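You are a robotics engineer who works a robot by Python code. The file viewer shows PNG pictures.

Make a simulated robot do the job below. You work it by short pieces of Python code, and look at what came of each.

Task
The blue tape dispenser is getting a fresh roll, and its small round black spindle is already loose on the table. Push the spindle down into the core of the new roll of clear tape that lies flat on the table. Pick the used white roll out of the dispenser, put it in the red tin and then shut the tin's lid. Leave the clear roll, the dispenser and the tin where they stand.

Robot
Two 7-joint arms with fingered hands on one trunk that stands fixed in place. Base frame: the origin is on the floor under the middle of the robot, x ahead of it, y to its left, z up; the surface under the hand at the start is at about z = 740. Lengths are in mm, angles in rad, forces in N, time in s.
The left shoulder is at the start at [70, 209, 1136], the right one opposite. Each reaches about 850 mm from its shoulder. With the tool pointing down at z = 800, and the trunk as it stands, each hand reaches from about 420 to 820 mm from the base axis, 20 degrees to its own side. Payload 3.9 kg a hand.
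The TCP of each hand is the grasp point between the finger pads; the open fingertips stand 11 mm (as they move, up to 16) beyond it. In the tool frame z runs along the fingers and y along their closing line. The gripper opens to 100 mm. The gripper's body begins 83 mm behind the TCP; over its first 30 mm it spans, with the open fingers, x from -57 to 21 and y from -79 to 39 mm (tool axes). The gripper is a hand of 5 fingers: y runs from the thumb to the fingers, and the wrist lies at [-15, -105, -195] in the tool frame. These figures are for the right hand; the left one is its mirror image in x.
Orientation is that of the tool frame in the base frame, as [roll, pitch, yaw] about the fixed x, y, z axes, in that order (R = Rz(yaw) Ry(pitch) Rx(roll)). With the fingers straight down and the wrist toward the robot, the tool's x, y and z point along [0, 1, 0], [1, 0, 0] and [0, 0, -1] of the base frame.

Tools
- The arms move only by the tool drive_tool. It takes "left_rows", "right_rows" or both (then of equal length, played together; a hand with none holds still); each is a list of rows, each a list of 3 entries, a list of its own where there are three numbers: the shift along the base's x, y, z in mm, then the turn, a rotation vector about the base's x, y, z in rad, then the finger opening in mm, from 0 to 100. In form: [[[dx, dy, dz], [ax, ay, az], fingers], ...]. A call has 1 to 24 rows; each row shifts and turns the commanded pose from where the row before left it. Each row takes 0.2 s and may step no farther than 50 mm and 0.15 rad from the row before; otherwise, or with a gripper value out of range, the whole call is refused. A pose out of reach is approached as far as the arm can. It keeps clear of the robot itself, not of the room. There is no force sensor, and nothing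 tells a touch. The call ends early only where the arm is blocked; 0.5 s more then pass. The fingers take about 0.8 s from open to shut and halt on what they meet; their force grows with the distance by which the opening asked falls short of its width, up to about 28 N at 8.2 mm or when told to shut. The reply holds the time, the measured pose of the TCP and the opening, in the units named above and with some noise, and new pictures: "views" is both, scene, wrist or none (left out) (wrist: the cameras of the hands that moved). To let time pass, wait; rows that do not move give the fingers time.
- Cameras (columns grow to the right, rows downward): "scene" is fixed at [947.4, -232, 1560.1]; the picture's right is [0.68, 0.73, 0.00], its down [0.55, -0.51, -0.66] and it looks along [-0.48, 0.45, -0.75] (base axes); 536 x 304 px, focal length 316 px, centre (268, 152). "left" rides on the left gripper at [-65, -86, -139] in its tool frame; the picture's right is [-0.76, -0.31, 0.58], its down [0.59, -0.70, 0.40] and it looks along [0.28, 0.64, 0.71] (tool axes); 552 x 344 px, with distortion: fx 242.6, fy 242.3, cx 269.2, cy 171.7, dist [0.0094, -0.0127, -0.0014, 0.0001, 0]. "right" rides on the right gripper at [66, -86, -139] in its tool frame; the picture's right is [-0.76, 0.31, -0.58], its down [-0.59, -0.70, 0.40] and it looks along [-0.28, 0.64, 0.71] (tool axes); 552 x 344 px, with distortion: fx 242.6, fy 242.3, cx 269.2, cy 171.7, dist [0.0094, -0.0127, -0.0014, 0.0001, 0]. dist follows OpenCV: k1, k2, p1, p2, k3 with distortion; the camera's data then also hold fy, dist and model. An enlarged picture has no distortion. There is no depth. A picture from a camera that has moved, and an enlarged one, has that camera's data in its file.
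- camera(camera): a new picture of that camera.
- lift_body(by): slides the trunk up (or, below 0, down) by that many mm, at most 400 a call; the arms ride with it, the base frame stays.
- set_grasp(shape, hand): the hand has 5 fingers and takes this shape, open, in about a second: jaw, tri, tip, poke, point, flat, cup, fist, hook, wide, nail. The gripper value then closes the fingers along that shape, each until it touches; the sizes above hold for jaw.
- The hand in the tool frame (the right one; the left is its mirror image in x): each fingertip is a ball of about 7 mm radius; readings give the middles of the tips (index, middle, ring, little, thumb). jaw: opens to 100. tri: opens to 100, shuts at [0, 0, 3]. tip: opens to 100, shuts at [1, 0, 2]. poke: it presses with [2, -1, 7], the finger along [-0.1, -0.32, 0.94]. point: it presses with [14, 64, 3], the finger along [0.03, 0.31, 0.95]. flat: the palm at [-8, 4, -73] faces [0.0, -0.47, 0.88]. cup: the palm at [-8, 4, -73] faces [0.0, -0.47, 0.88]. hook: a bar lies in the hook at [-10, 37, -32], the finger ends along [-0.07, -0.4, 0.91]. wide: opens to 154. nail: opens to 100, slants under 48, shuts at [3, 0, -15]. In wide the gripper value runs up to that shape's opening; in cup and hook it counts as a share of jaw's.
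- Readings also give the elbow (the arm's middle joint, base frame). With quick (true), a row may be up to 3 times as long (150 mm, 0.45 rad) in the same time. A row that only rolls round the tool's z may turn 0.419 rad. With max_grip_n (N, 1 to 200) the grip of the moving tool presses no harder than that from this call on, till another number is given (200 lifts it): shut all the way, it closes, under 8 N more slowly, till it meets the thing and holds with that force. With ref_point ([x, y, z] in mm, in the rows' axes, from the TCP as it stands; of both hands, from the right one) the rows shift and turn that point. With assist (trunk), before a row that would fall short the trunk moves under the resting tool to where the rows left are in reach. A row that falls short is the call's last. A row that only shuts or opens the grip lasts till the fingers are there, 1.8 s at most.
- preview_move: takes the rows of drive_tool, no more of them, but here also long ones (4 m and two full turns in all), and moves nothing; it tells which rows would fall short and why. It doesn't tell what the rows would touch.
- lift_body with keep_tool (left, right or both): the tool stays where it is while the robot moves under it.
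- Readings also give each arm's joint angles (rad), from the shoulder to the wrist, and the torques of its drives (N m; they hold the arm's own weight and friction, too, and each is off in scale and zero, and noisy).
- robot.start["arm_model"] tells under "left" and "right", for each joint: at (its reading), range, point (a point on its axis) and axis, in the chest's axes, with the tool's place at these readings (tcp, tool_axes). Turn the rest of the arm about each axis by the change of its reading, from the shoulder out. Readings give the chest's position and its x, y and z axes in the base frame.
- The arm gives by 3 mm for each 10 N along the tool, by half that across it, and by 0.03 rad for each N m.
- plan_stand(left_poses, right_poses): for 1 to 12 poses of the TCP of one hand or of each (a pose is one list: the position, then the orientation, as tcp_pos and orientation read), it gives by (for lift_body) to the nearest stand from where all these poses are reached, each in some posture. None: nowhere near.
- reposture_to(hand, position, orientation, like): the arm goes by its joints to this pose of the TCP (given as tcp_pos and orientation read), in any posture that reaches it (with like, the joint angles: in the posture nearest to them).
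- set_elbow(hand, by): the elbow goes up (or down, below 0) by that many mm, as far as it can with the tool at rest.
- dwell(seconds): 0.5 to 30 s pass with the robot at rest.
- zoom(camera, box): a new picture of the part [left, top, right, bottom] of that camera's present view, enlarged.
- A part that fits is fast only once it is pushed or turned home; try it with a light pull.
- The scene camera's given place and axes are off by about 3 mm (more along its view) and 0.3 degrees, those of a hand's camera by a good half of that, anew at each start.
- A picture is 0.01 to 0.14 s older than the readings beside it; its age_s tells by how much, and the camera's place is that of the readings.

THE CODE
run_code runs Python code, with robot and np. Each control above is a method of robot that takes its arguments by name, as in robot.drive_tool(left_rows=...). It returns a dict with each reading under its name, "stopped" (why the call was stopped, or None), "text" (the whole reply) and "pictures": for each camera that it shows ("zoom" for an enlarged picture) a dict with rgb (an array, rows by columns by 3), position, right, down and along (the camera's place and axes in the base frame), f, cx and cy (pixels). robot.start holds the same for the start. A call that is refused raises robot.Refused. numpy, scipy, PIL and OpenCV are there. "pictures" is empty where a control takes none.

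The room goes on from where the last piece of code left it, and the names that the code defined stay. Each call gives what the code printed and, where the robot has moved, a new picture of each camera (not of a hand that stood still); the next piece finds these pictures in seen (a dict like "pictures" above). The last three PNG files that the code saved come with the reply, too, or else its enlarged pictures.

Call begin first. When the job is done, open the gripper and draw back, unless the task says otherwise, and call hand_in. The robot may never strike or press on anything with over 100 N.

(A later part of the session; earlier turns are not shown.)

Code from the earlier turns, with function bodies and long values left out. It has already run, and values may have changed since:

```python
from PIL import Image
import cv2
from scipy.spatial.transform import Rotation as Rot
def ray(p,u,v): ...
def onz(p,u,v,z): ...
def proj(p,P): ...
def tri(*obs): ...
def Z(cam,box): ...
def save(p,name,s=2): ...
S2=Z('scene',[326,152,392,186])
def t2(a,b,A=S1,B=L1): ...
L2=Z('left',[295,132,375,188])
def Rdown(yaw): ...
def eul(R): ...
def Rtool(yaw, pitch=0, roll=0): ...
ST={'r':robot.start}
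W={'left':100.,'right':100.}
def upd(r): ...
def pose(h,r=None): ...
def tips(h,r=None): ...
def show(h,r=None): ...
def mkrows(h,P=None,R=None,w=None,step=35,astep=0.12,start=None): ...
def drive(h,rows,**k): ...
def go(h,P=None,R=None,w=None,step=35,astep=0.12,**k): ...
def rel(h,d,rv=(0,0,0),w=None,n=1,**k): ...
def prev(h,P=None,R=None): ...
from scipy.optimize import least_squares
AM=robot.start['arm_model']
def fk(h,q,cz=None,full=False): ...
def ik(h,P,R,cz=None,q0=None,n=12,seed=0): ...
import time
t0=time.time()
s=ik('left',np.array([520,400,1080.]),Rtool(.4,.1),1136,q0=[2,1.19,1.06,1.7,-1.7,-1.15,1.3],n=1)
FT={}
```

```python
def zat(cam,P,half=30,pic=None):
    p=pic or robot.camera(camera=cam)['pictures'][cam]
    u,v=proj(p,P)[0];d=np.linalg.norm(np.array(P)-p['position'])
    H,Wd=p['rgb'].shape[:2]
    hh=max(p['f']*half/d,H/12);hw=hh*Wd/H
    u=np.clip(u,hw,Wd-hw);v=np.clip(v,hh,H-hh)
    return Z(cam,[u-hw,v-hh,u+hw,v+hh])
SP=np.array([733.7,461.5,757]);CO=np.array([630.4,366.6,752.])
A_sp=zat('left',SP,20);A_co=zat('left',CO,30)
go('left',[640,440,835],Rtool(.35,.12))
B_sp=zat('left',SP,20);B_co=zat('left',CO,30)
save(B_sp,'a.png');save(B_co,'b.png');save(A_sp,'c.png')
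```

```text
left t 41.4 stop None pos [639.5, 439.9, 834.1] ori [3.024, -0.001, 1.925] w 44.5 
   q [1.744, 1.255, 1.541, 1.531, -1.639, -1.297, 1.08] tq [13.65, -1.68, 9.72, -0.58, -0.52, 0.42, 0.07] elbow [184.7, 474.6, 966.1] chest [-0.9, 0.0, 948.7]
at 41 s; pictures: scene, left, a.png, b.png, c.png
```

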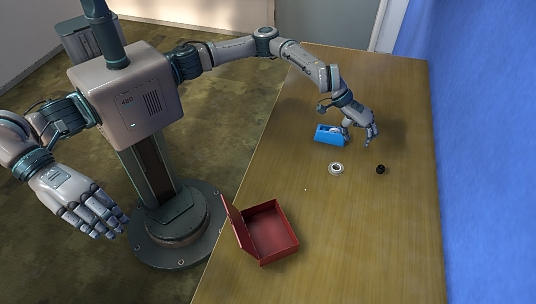

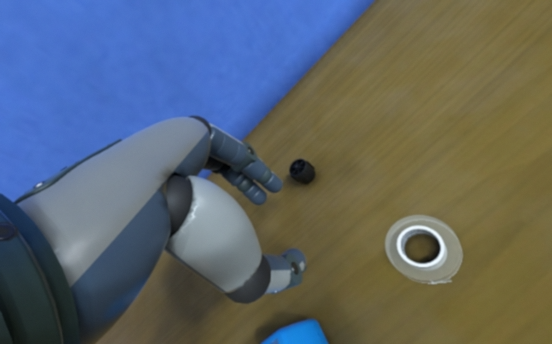

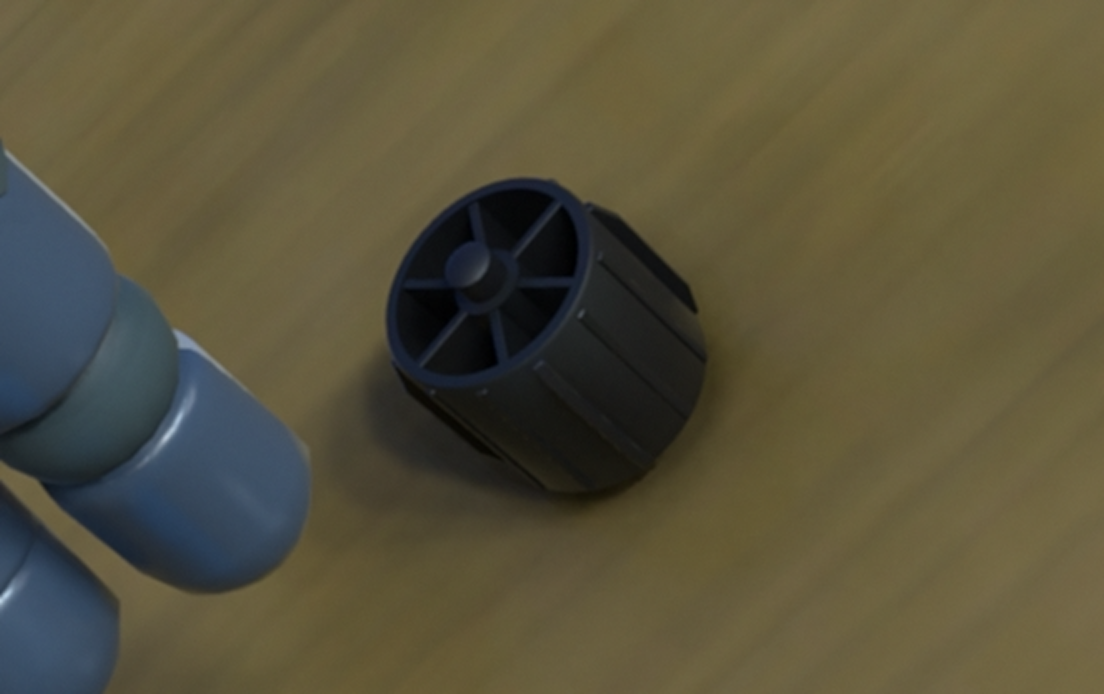

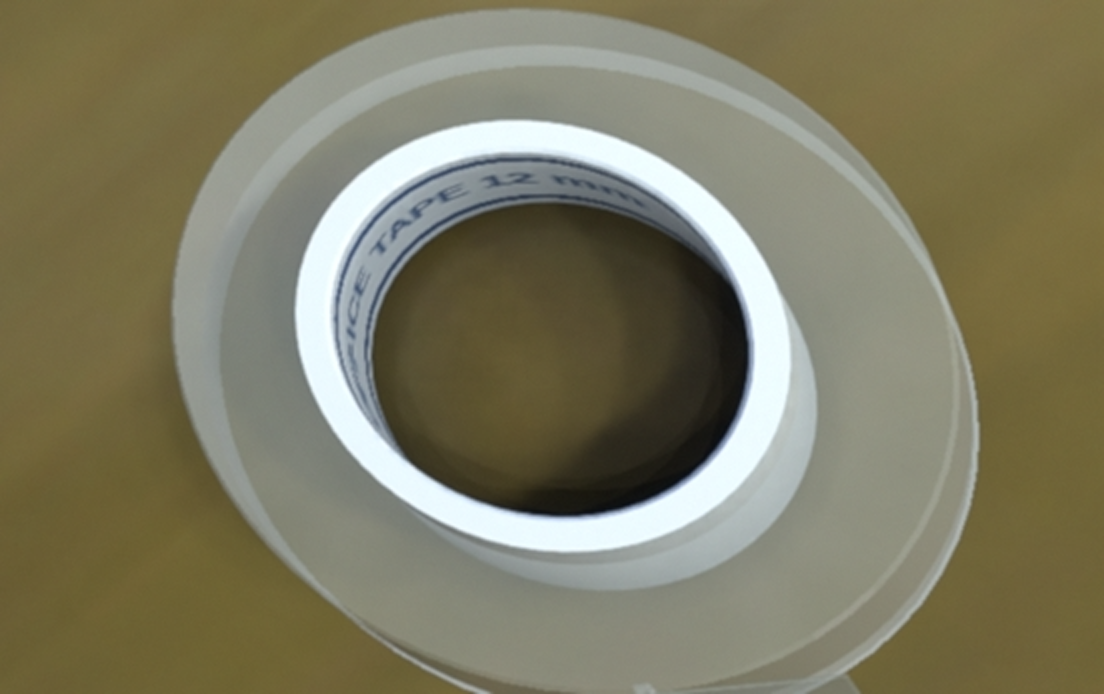

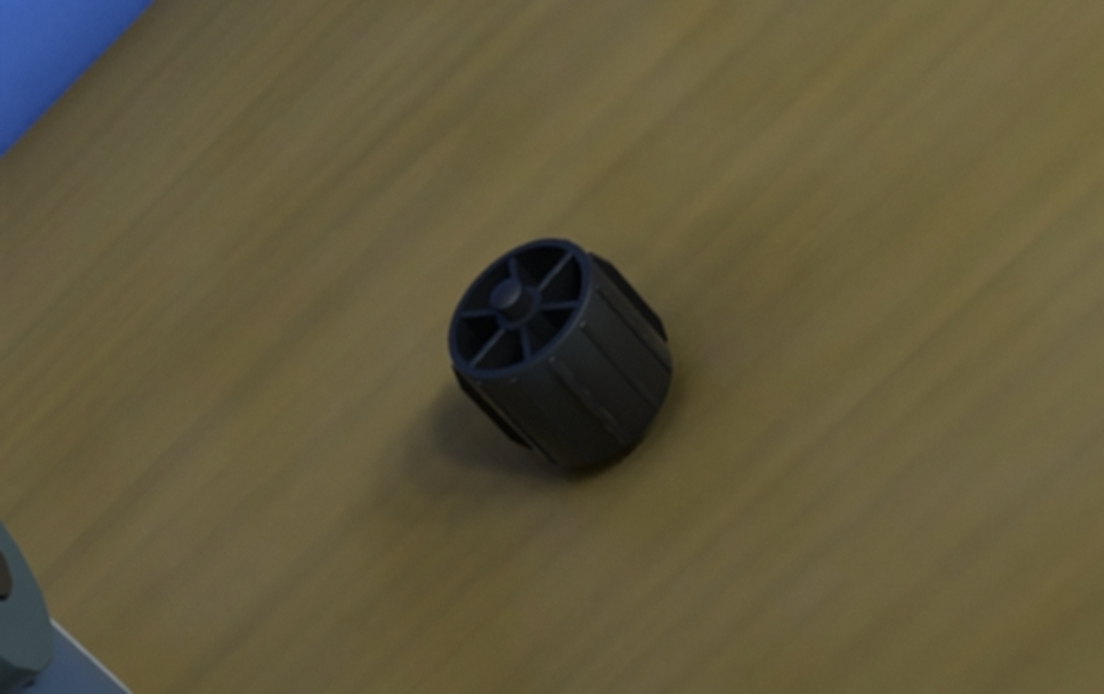

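```python
def o2(p,u,v): return (p,u/2-.25,v/2-.25)
print('pin top',tri(o2(B_sp,467,263),o2(A_sp,507,293),o2(L2,199,160),o2(S2,903,264)))
print('pin top',tri(o2(B_sp,467,263),o2(A_sp,507,293),o2(L2,199,160)))
print('hub',tri(o2(B_sp,488,283),o2(A_sp,520,309),o2(S2,903,274)))
def circ(c,r,n=72,ax=(0,0,1)):
    ax=np.array(ax,float);ax/=np.linalg.norm(ax);a=np.cross(ax,[1,0,0.01]);a/=np.linalg.norm(a);b=np.cross(ax,a)
    t=np.linspace(0,2*np.pi,n);return np.array(c)+r*(np.outer(np.cos(t),a)+np.outer(np.sin(t),b))
def overlay(p,curves,name,s=2,pts=None,gamma=1):
    im=cv2.resize(np.ascontiguousarray(p['rgb']).astype(np.uint8),None,fx=s,fy=s,interpolation=cv2.INTER_CUBIC)
    if gamma!=1: im=(255*(im/255.)**gamma).astype(np.uint8)
    cols=[(255,0,0),(0,255,0),(255,255,0),(0,255,255),(255,0,255)]
    for i,c in enumerate(curves):
        q=(proj(p,c)+.5)*s-.5
        for u,v in q: cv2.circle(im,(int(round(u)),int(round(v))),1,cols[i%5],-1)
    if pts is not None:
        for u,v in (proj(p,pts)+.5)*s-.5: cv2.drawMarker(im,(int(round(u)),int(round(v))),(255,128,0),cv2.MARKER_CROSS,14,1)
    Image.fromarray(im).save(name)
def fitcirc(p,uv,z):
    X=np.array([onz(*o2(p,u,v),z)[:2] for u,v in uv])
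    s=np.linalg.lstsq(np.c_[2*X,np.ones(len(X))],(X**2).sum(1),rcond=None)[0];r=np.sqrt(s[2]+s[0]**2+s[1]**2)
    return s[:2],round(r,2),np.round(np.linalg.norm(X-s[:2],axis=1)-r,2)
for z in [763,765,767]: print(z,fitcirc(B_sp,[(388,315),(525,178),(593,245),(450,389),(430,222),(560,330)],z))
for z in [740,742,745]: print(z,fitcirc(B_sp,[(707,355),(686,420),(580,492),(620,483),(548,488)],z))
for z in [750,752,754]: print('core in',z,fitcirc(B_co,[(333,315),(520,153),(748,350),(565,517),(400,450),(690,224)],z),'out',fitcirc(B_co,[(296,310),(515,120),(791,355),(565,552)],z))
for z in [738,740,742]: print('core bot',z,fitcirc(B_co,[(373,355),(550,202),(400,268),(700,255),(398,445)],z),fitcirc(B_co,[(817,405),(610,590),(780,515),(500,565)],z))
save(A_co,'a.png')
```

```text
pin top (array([734.014, 461.319, 770.442]), [1.82, 0.87, 0.9, 0.09])
pin top (array([734.063, 461.368, 770.416]), [1.79, 0.9, 0.93])
hub (array([734.603, 461.88 , 766.79 ]), [1.15, 1.33, 0.3])
763 (array([739.529, 465.076]), np.float64(12.0), array([-0.18, -0.11, -0.01,  0.05,  0.21,  0.03]))
765 (array([737.804, 463.868]), np.float64(11.88), array([-0.18, -0.11, -0.01,  0.05,  0.21,  0.03]))
767 (array([736.08, 462.66]), np.float64(11.76), array([-0.18, -0.11, -0.01,  0.05,  0.21,  0.03]))
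740 (array([739.952, 465.527]), np.float64(12.14), array([ 0.09, -0.19, -0.02,  0.17, -0.05]))
742 (array([738.402, 464.44 ]), np.float64(12.03), array([ 0.09, -0.19, -0.02,  0.17, -0.05]))
745 (array([736.076, 462.808]), np.float64(11.87), array([ 0.09, -0.19, -0.02,  0.17, -0.05]))
core in 750 (array([632.333, 367.501]), np.float64(13.1), array([ 0.03,  0.05, -0.05,  0.13, -0.14, -0.03])) out (array([632.42 , 367.588]), np.float64(15.63), array([-0.03,  0.03, -0.03,  0.03]))
core in 752 (array([631.719, 367.282]), np.float64(12.97), array([ 0.03,  0.05, -0.05,  0.13, -0.13, -0.03])) out (array([631.806, 367.368]), np.float64(15.48), array([-0.03,  0.03, -0.03,  0.03]))
core in 754 (array([631.106, 367.064]), np.float64(12.85), array([ 0.03,  0.05, -0.05,  0.13, -0.13, -0.03])) out (array([631.192, 367.149]), np.float64(15.34), array([-0.03,  0.03, -0.03,  0.03]))
core bot 738 (array([632.466, 367.553]), np.float64(13.17), array([-0.08, -0.03,  0.07,  0.01,  0.03])) (array([631.962, 367.304]), np.float64(15.2), array([ 0.02,  0.05, -0.04, -0.03]))
core bot 740 (array([631.884, 367.346]), np.float64(13.05), array([-0.08, -0.03,  0.07,  0.01,  0.03])) (array([631.385, 367.098]), np.float64(15.06), array([ 0.02,  0.05, -0.04, -0.03]))
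core bot 742 (array([631.303, 367.138]), np.float64(12.93), array([-0.08, -0.03,  0.07,  0.01,  0.03])) (array([630.807, 366.893]), np.float64(14.93), array([ 0.02,  0.05, -0.04, -0.03]))
at 41 s; pictures: a.png
```

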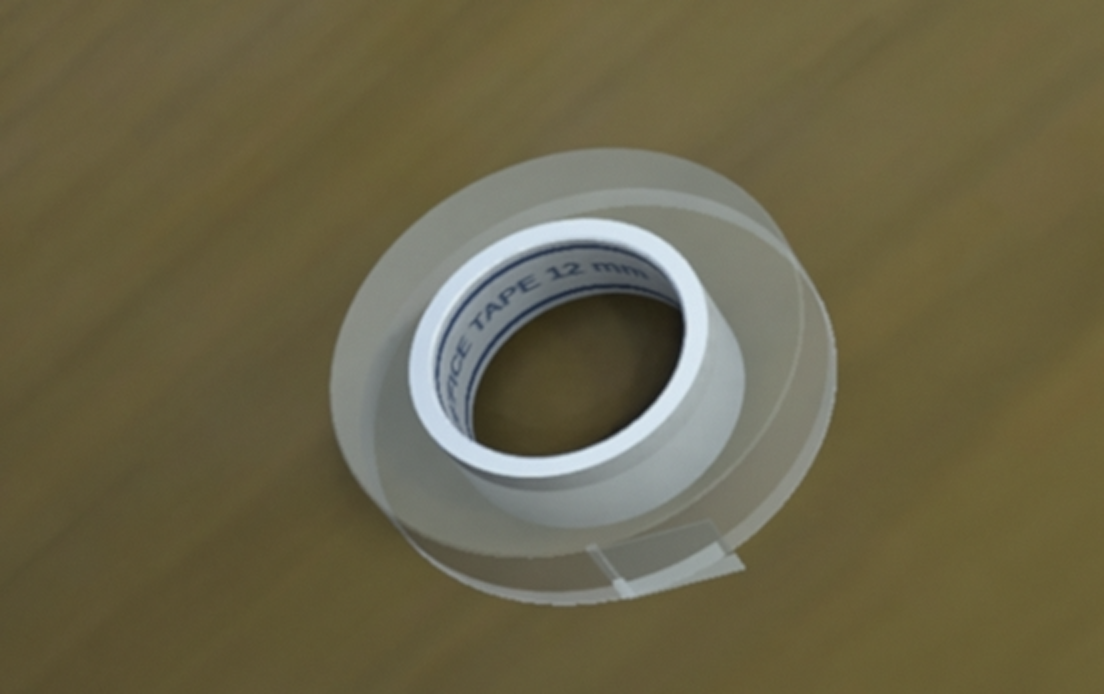

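```python
def avg(h,n=6):
    Ps=[];Rs=[];Ts=[];Ws=[];Q=[]
    for i in range(n):
        r=upd(robot.dwell(seconds=0.5));p,R=pose(h);Ps.append(p);Rs.append(R);Ts.append(r[h+'_fingertips']);Ws.append(r[h+'_width']);Q.append(r[h+'_joint torques'])
    p=np.mean(Ps,0);R=Rot.from_matrix(np.array(Rs)).mean().as_matrix()
    return dict(p=p,R=R,t=np.mean(Ts,0),w=np.mean(Ws),sd=np.std(Ps,0),tq=np.mean(Q,0),tqsd=np.std(Q,0))
Rg=Rtool(.35,.06)
prev('left',[735,462,764],Rg)
go('left',[725,458,810],Rg)
a=avg('left');print(a)
C_sp=zat('left',[735,462,770],45)
print(a['R'].T@(C_sp['position']-a['p']),a['R'].T@C_sp['right'],a['R'].T@C_sp['down'],a['R'].T@C_sp['along'])
T=a['p']+a['t']@a['R'].T
def ball(p,c,r=7): return circ(c,r,40,np.array(c)-p['position'])
overlay(C_sp,[circ([735,462,767],11.8),circ([735,462,745],11.8)]+[ball(C_sp,T[i]) for i in (0,1,4)],'a.png')
```

```text
every row is in reach
left fingertips at the last pose, as now bent (base frame): [[767.0, 465.0, 762.0], [760.0, 479.0, 763.0], [710.0, 477.0, 804.0], [706.0, 486.0, 812.0], [707.0, 451.0, 759.0]]
left t 42.4 stop None pos [725.0, 458.8, 810.5] ori [3.083, 0.0, 1.923] w 44.5 
   q [1.681, 0.883, 1.548, 0.911, -1.513, -1.192, 0.777] tq [17.94, -1.05, 7.87, -0.19, -0.25, 0.59, 0.0] elbow [273.9, 415.4, 967.2] chest [0.1, -0.3, 945.6]
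{'p': array([725.283, 458.35 , 810.55 ]), 'R': array([[-0.346,  0.936,  0.058],
       [ 0.938,  0.345,  0.021],
       [ 0.   ,  0.062, -0.998]]), 't': array([[ -7.4,  29.7,   3.9],
       [  7.7,  29.3,   3.1],
       [ 23.4, -16. , -40.9],
       [ 33.6, -16. , -48.6],
       [ -0.7, -31.6,   3.2]]), 'w': np.float64(44.5), 'sd': array([0.037, 0.05 , 0.05 ]), 'tq': array([18.518, -0.86 ,  7.703, -0.61 , -0.263,  0.487,  0.025]), 'tqsd': array([0.094, 0.176, 0.052, 0.144, 0.032, 0.025, 0.016])}
[ -66.181  -85.998 -139.207] [-0.758 -0.309  0.575] [ 0.589 -0.703  0.398] [0.282 0.64  0.714]
at 45 s; pictures: scene, left, a.png
```

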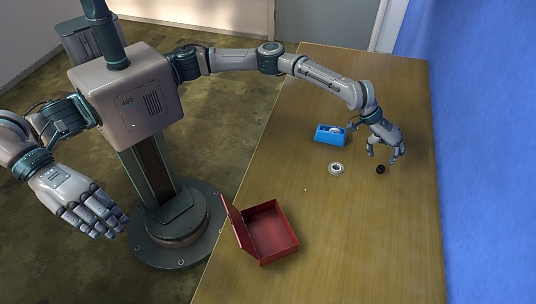

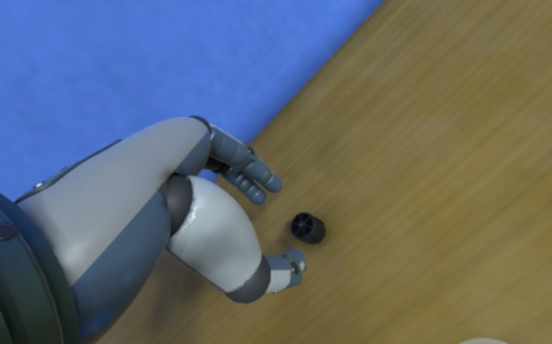

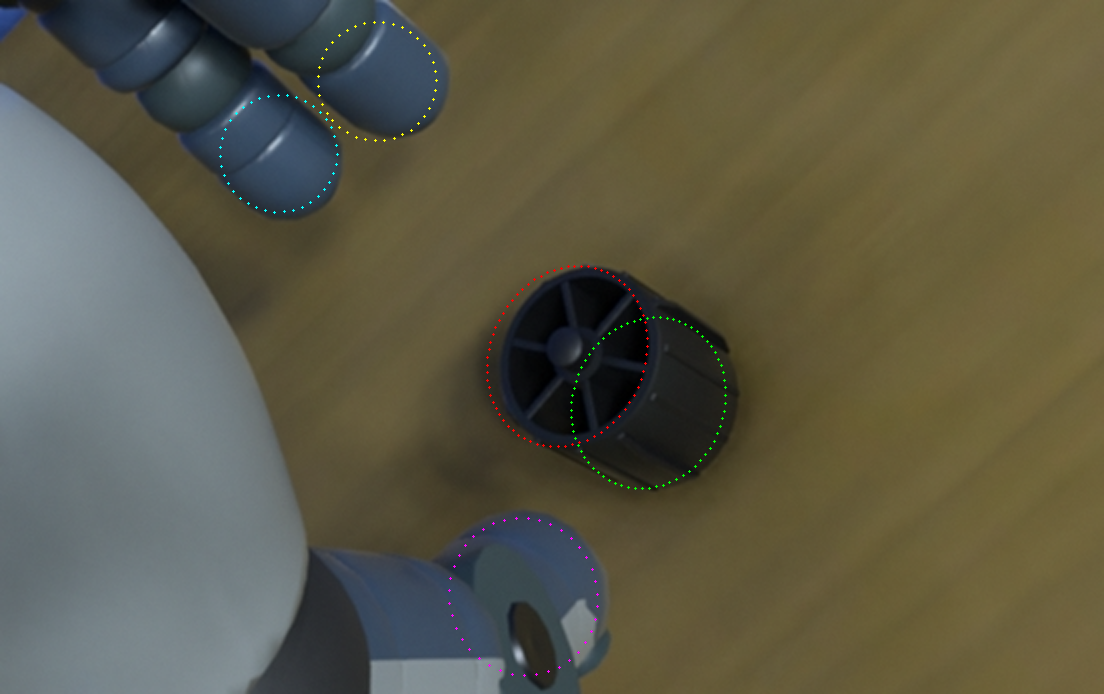

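```python
C=np.array([735.0,461.6,761.5]);Pg=C-Rg@np.array([0.3,1.5,3]);print(Pg)
go('left',Pg+[0,0,30],Rg,step=15)
go('left',Pg,Rg,step=8)
D_sp=zat('left',[735,462,762],35);T=tips('left');print(T, ST['r']['left_fingertips'])
overlay(D_sp,[circ([735,461.6,767],11.8),circ([735,461.6,745],11.8)]+[ball(D_sp,T[i]) for i in (0,1,4)],'a.png')
E=zat('scene',[735,462,762],35)
overlay(E,[circ([735,461.6,767],11.8),circ([735,461.6,745],11.8)]+[ball(E,T[i]) for i in (0,1,4)],'b.png')
```

```text
[733.527 460.743 764.405]
left t 46.3 stop None pos [732.2, 461.5, 795.4] ori [3.081, -0.001, 1.923] w 44.5 
   q [1.655, 0.848, 1.538, 0.852, -1.513, -1.141, 0.744] tq [19.34, -0.81, 7.07, -0.51, -0.32, 0.44, 0.08] elbow [279.1, 404.3, 961.2] chest [0.1, -0.1, 945.6]
left t 47.5 stop None pos [734.6, 460.7, 763.1] ori [3.082, -0.002, 1.914] w 44.5 
   q [1.613, 0.848, 1.508, 0.85, -1.524, -1.063, 0.728] tq [18.75, 0.25, 7.3, -0.59, -0.22, 0.54, 0.03] elbow [282.9, 405.2, 952.3] chest [0.2, -0.2, 945.6]
[[765.226 463.79  760.961]
 [759.724 477.858 761.766]
 [709.419 476.466 803.021]
 [705.56  485.902 810.728]
 [705.307 449.5   758.022]] [[-7.4, 29.7, 3.9], [7.7, 29.3, 3.1], [23.4, -16.0, -40.9], [33.6, -16.0, -48.6], [-0.7, -31.6, 3.2]]
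at 47 s; pictures: scene, left, a.png, b.png
```

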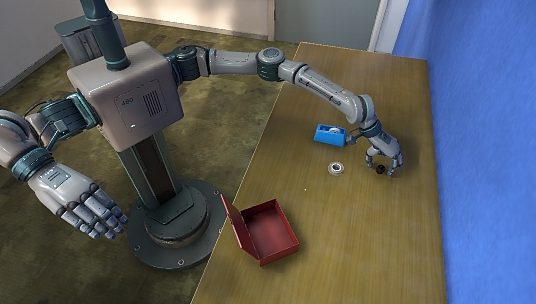

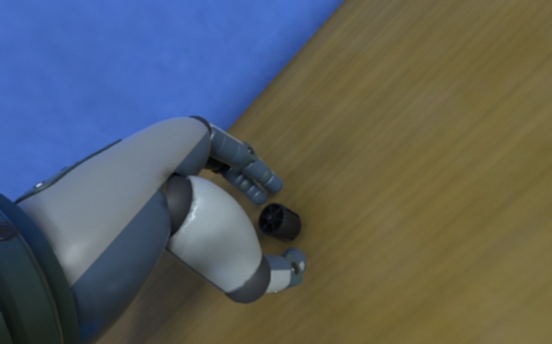

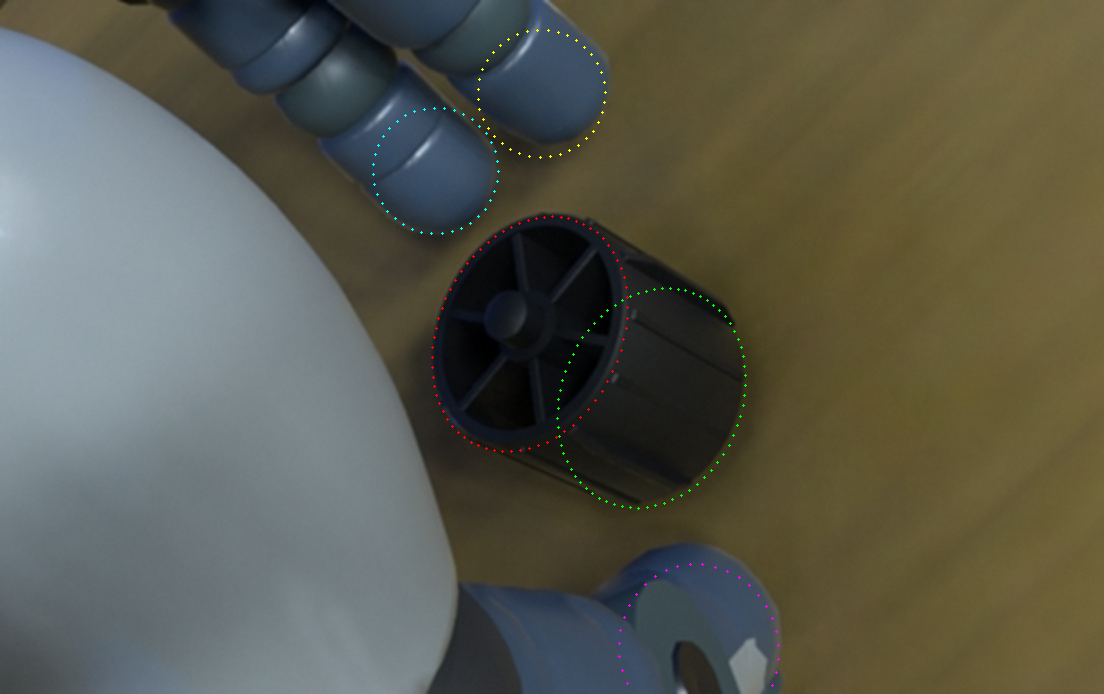

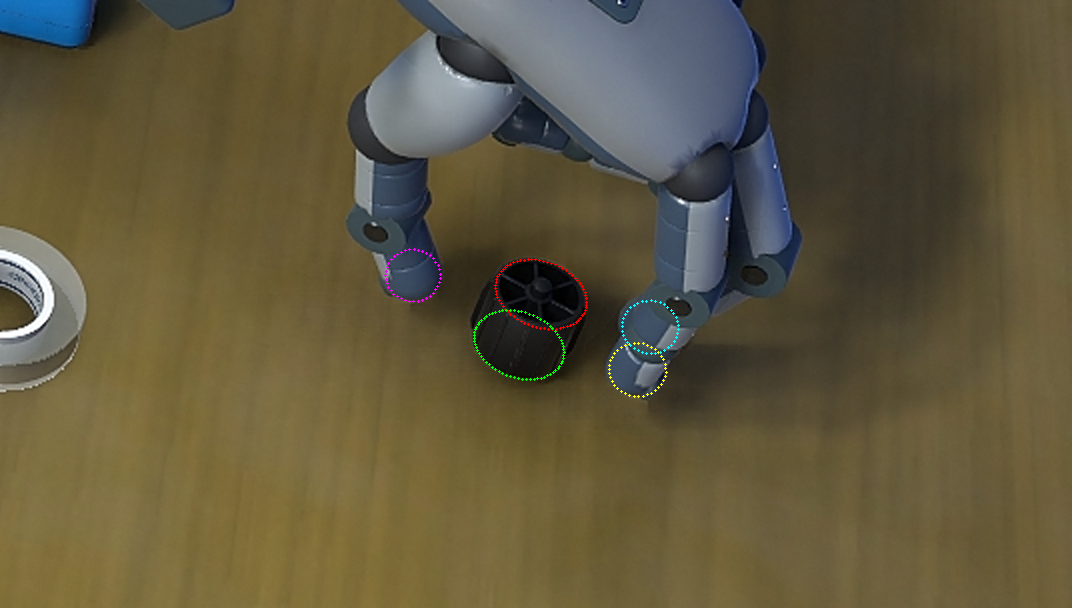

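```python
rel('left',[-0.6,0,2.0],n=2)
drive('left',[[[0,0,0],[0,0,0],w] for w in (40,35,31,31)]);show('left')
def chk(P,curves,half=35,h='left',idx=(0,1,4),gamma=1):
    a=zat(h,P,half);b=zat('scene',P,half);T=tips(h)
    overlay(a,curves+[ball(a,T[i]) for i in idx],'a.png',gamma=gamma);overlay(b,curves+[ball(b,T[i]) for i in idx],'b.png',gamma=gamma)
    return a,b
a,b=chk([735,462,762],[circ([735,461.6,767],11.8),circ([735,461.6,745],11.8)])
T=tips('left');print(T,np.linalg.norm(T[:,:2]-[735,461.6],axis=1))
```

```text
left t 49.4 stop None pos [734.4, 460.1, 765.7] ori [3.082, -0.002, 1.914] w 29.6 
   q [1.616, 0.848, 1.508, 0.85, -1.522, -1.066, 0.728] tq [18.92, -0.11, 7.38, -0.9, -0.22, 0.5, 0.02] elbow [284.7, 408.0, 953.7] chest [0.2, -0.2, 945.6]
[[759.123 460.445 763.073]
 [753.037 476.323 762.883]
 [708.32  475.013 806.154]
 [705.36  485.302 813.328]
 [713.478 452.209 760.959]] [24.15  23.284 29.862 37.952 23.482]
at 49 s; pictures: scene, left, a.png, b.png
```

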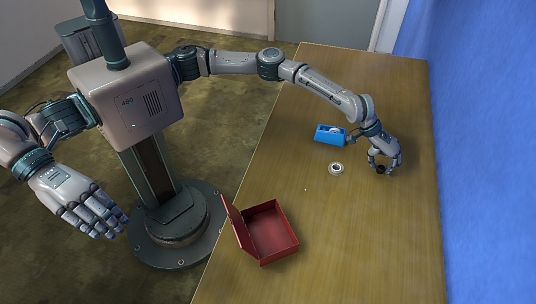

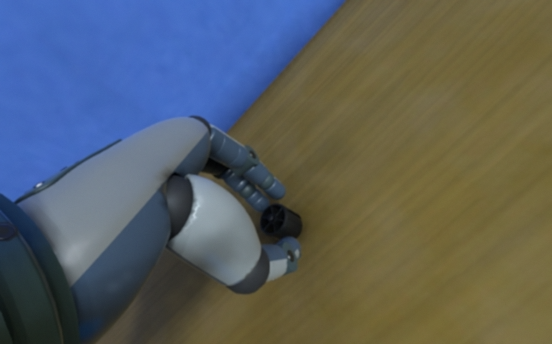

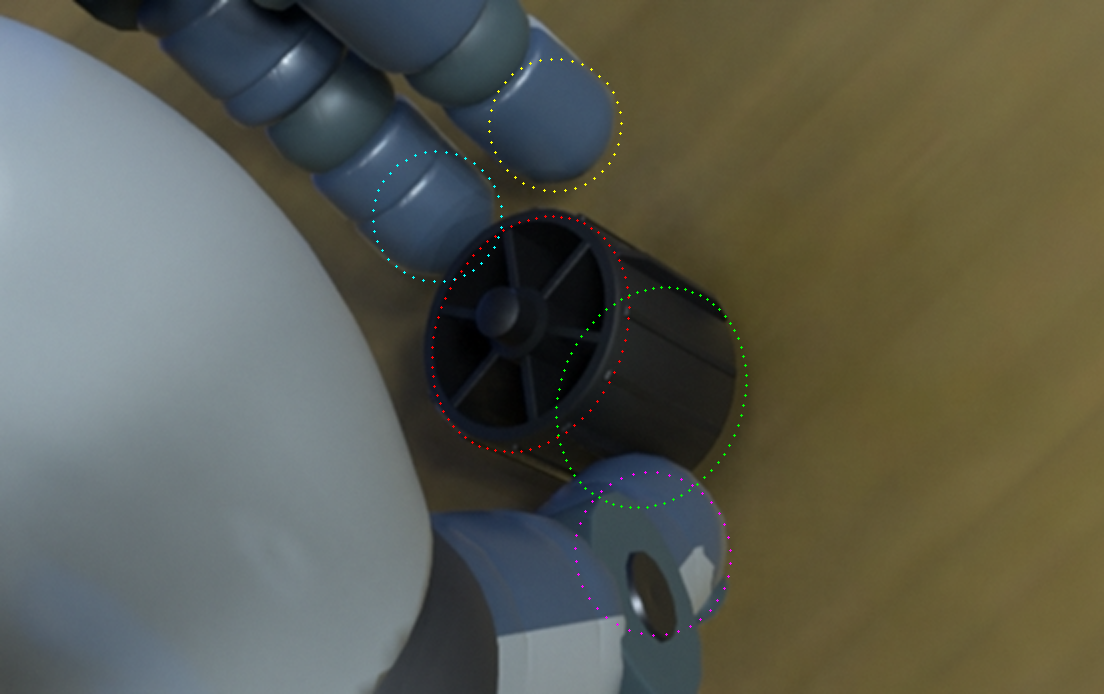

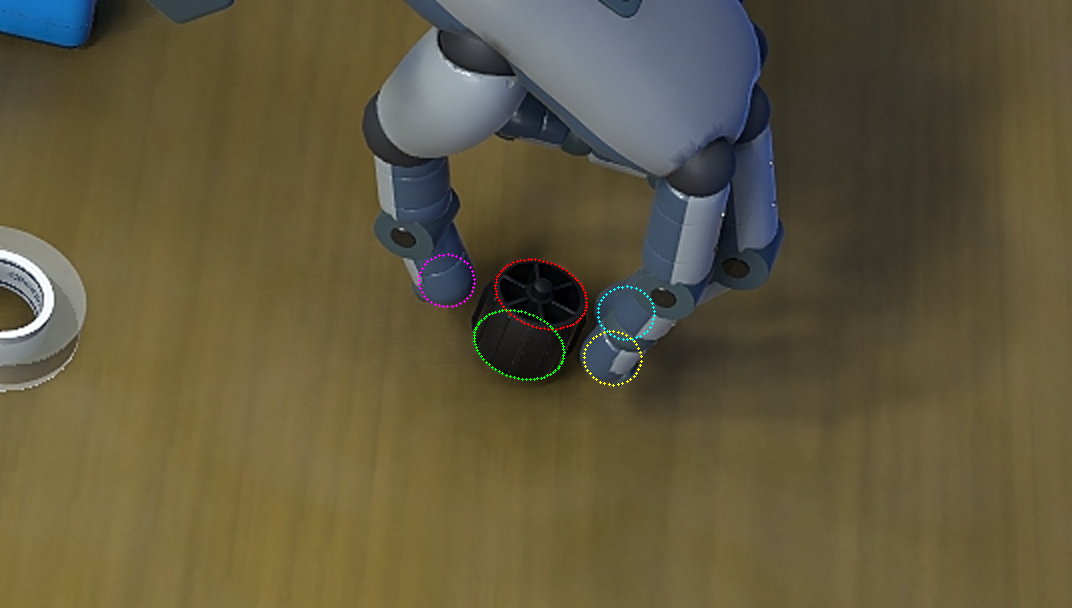

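```python
drive('left',[[[0,0,0],[0,0,0],w] for w in (27,23,19,15,12,12)],max_grip_n=6);show('left')
a,b=chk([735,462,762],[circ([735,461.6,767],11.8),circ([735,461.6,745],11.8)])
T=tips('left');print(T,np.linalg.norm(T[:,:2]-[735,461.6],axis=1))
```

```text
left t 51.1 stop None pos [734.4, 460.1, 765.8] ori [3.082, -0.002, 1.914] w 21.6 
   q [1.616, 0.848, 1.508, 0.85, -1.522, -1.066, 0.728] tq [18.94, -0.27, 7.33, -0.89, -0.2, 0.49, 0.02] elbow [284.7, 408.0, 953.7] chest [0.2, -0.2, 945.6]
[[752.958 456.861 763.153]
 [747.761 474.757 762.756]
 [704.367 474.213 817.737]
 [704.298 482.027 826.821]
 [719.525 454.897 762.957]] [18.573 18.328 33.128 36.877 16.865]
at 51 s; pictures: scene, left, a.png, b.png
```

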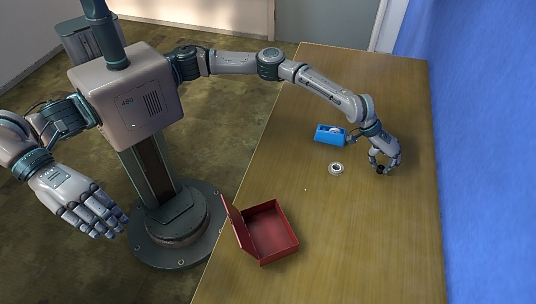

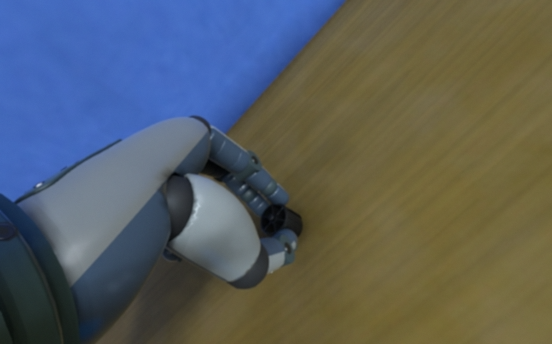

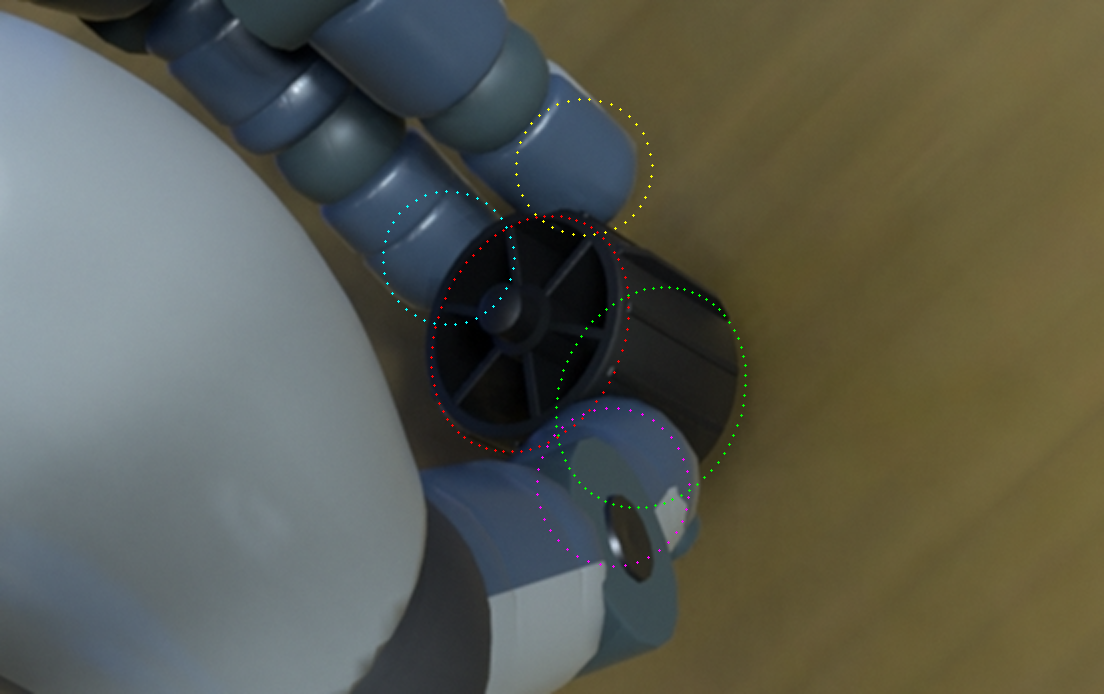

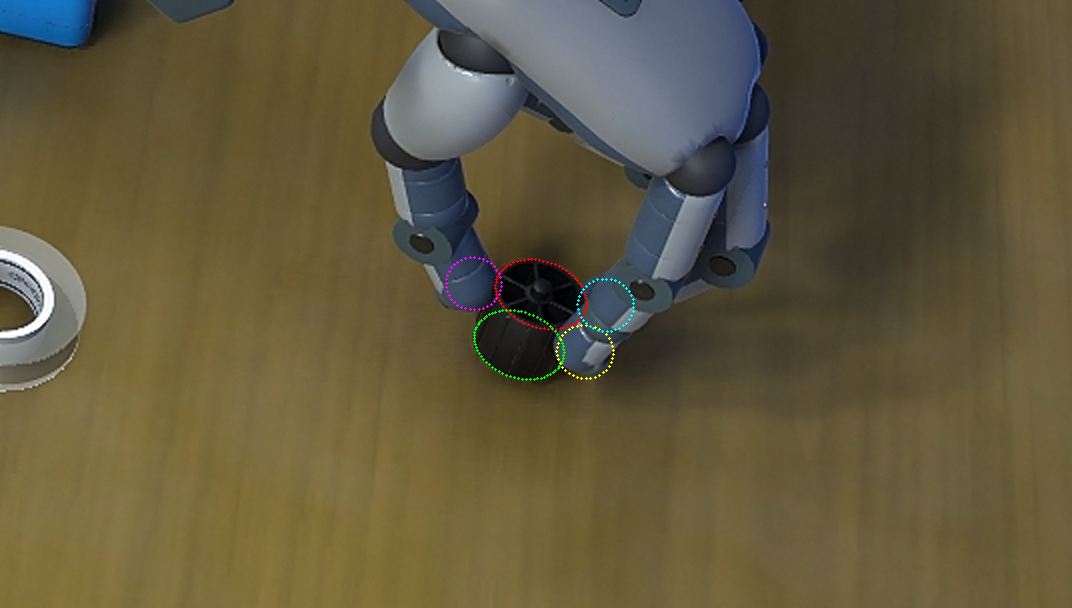

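```python
p0,R0=pose('left');off_top=R0.T@(np.array([735,461.6,767])-p0);off_bot=R0.T@(np.array([735,461.6,745])-p0);Zgrasp=p0[2]
drive('left',[[[0,0,0],[0,0,0],8]]*3,max_grip_n=11);show('left')
rel('left',[-3,-1,32],n=5);show('left')
def spc():
    p,R=pose('left');ax=R@(off_top-off_bot)
    return p+R@off_top,p+R@off_bot,[circ(p+R@off_top,11.8,ax=ax),circ(p+R@off_bot,11.8,ax=ax)]
t,bt,cv=spc();print(t,bt)
a,b=chk((t+bt)/2,cv,idx=(),gamma=.7)
```

```text
left t 51.9 stop None pos [734.4, 460.1, 765.9] ori [3.082, -0.002, 1.914] w 19.9 
   q [1.616, 0.848, 1.508, 0.85, -1.522, -1.066, 0.728] tq [18.88, -0.21, 7.23, -0.88, -0.22, 0.44, 0.02] elbow [284.7, 408.0, 953.7] chest [0.2, -0.2, 945.6]
left t 53.4 stop None pos [730.8, 459.5, 798.3] ori [3.082, -0.002, 1.914] w 19.9 
   q [1.674, 0.857, 1.527, 0.867, -1.499, -1.154, 0.742] tq [18.99, -1.02, 7.53, -1.11, -0.14, 0.41, -0.03] elbow [277.8, 407.2, 959.2] chest [0.8, 1.2, 941.2]
[731.4 461.  799.5] [731.4 461.  777.5]
at 53 s; pictures: scene, left, a.png, b.png
```

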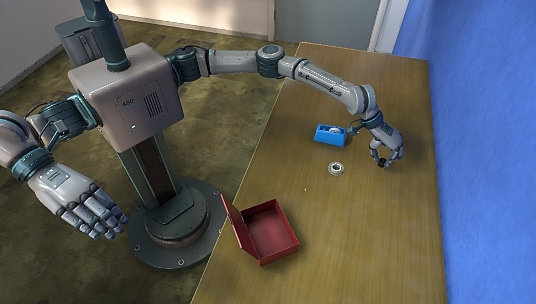

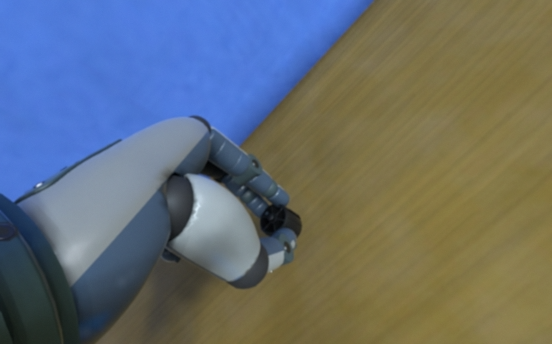

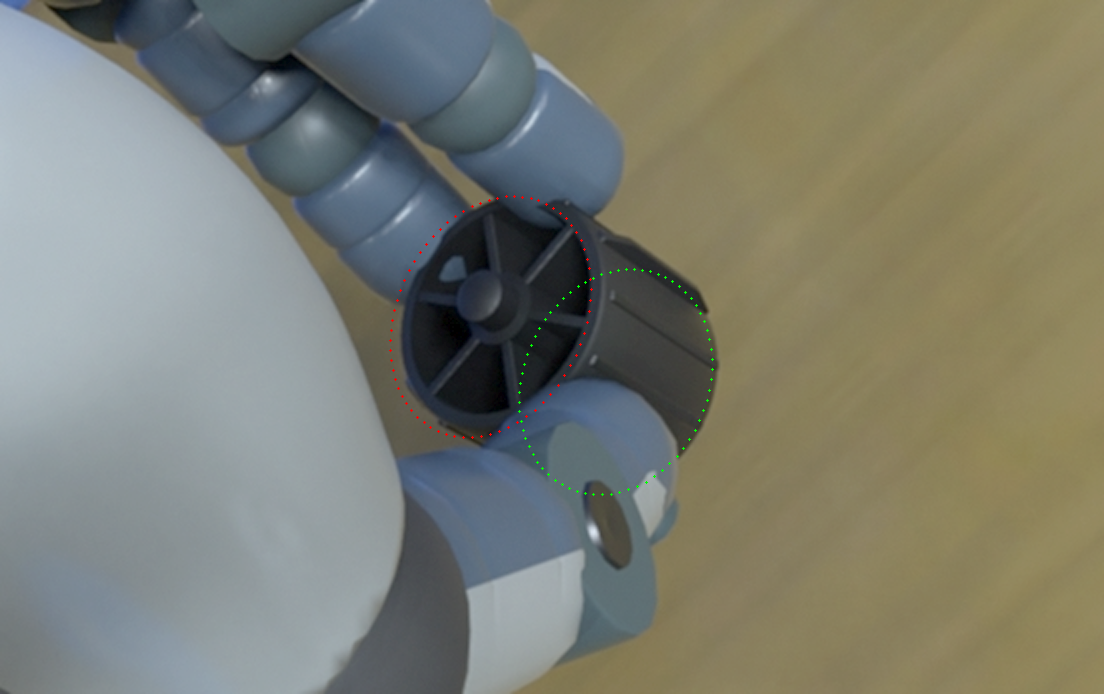

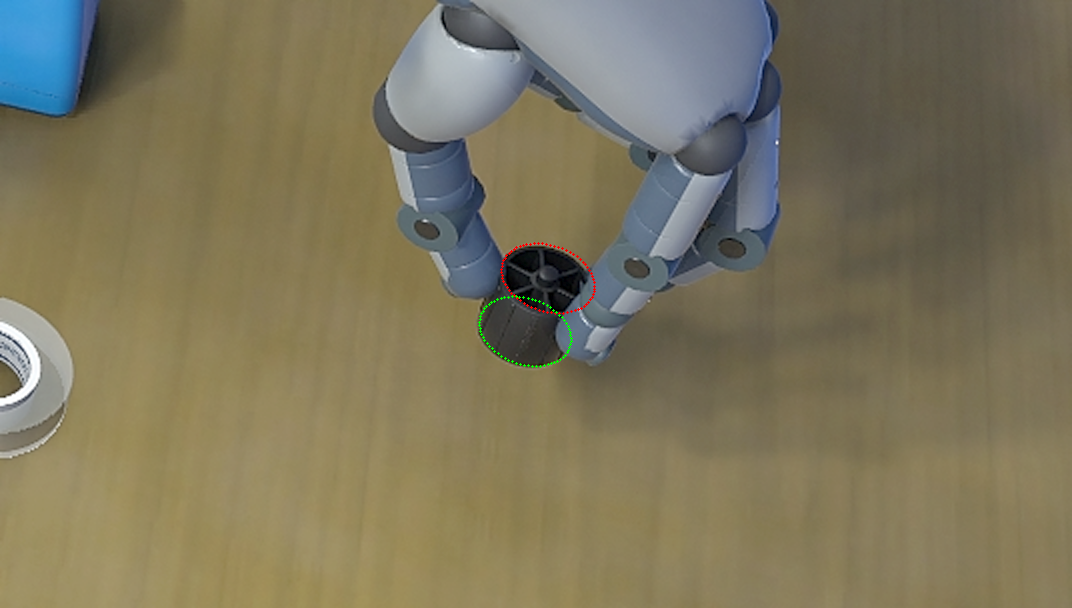

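```python
CO=np.array([631.2,367.1,752.5])
t,bt,cv=spc()
go('left',pose('left')[0]+np.r_[CO[:2]-bt[:2],0],Rg,step=20)
t,bt,cv=spc()
go('left',pose('left')[0]+np.r_[CO[:2]-bt[:2],762-bt[2]],Rg,step=6)
t,bt,cv=spc();print(t,bt)
a,b=chk(CO+[0,0,12],cv+[circ(CO,12.9),circ(CO,15.4)],idx=(),gamma=.7)
```

```text
left t 55.2 stop None pos [631.5, 365.1, 797.8] ori [3.083, 0.004, 1.925] w 19.9 
   q [1.787, 1.185, 1.41, 1.66, -1.656, -1.346, 1.318] tq [14.96, -2.09, 10.12, -1.47, -0.48, 0.08, -0.02] elbow [201.7, 463.4, 969.6] chest [1.5, 0.3, 948.9]
left t 56.3 stop None pos [630.3, 365.0, 783.3] ori [3.079, 0.0, 1.919] w 19.9 
   q [1.751, 1.194, 1.419, 1.669, -1.689, -1.318, 1.316] tq [14.86, -0.95, 9.77, -0.8, -0.59, 0.09, 0.07] elbow [200.9, 467.0, 968.3] chest [0.2, 0.6, 947.0]
[630.888 366.504 784.501] [630.965 366.485 762.501]
at 56 s; pictures: scene, left, a.png, b.png
```

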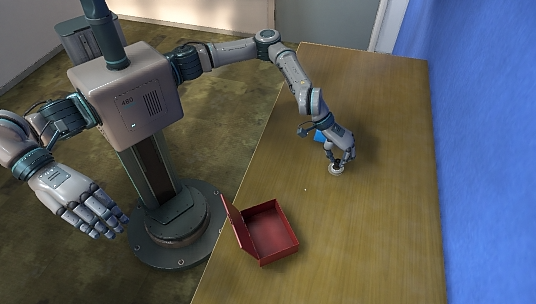

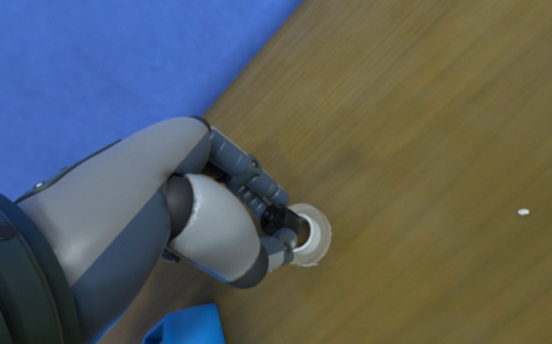

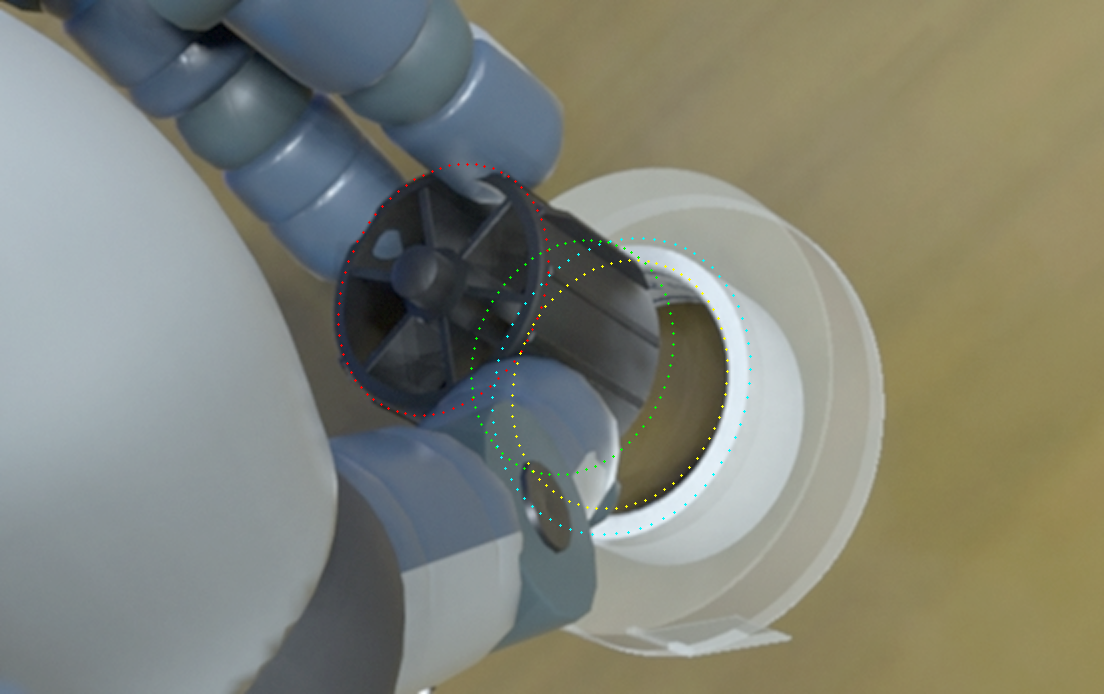

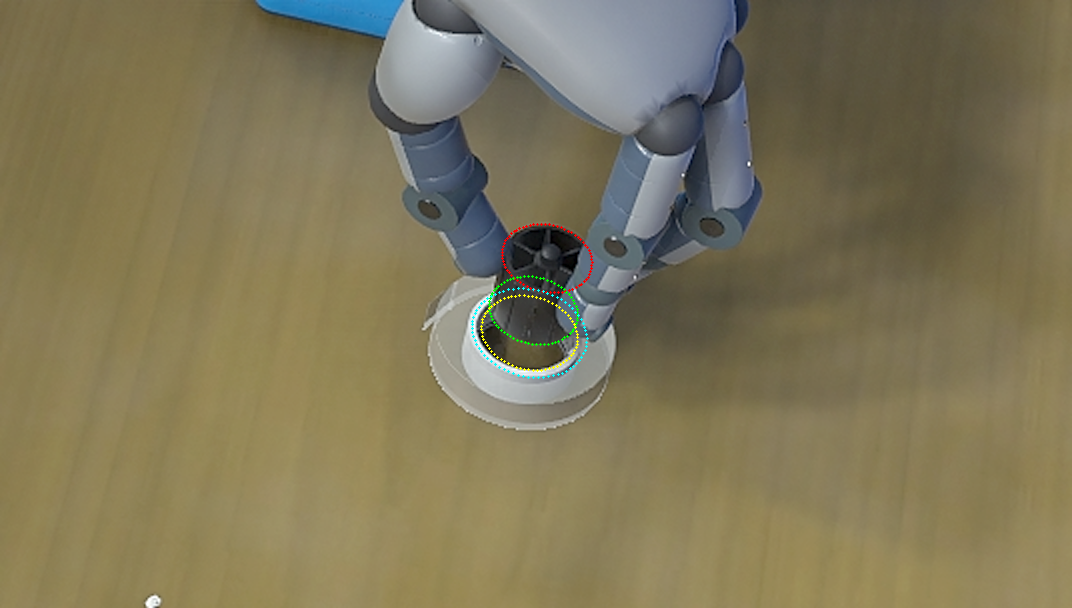

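```python
rel('left',[0.2,-0.9,-7.5],n=4);show('left')
t,bt,cv=spc();print(t,bt)
a=zat('left',CO+[0,0,4],20);b=zat('scene',CO+[0,0,4],20)
overlay(a,[],'a.png',gamma=.7);overlay(b,[],'b.png',s=2,gamma=.7)
Image.fromarray(cv2.resize((255*(b['rgb'][80:230,168:368]/255.)**.6).astype(np.uint8),None,fx=5,fy=5,interpolation=cv2.INTER_CUBIC)).save('c.png')
```

```text
left t 57.5 stop None pos [631.7, 363.5, 775.0] ori [3.079, 0.0, 1.919] w 19.9 
   q [1.742, 1.194, 1.408, 1.672, -1.707, -1.3, 1.323] tq [14.1, -1.82, 9.93, -1.33, -0.63, 0.21, 0.05] elbow [203.6, 465.1, 963.7] chest [0.2, 0.6, 947.0]
[632.288 365.004 776.201] [632.365 364.985 754.201]
at 58 s; pictures: scene, left, a.png, b.png, c.png
```

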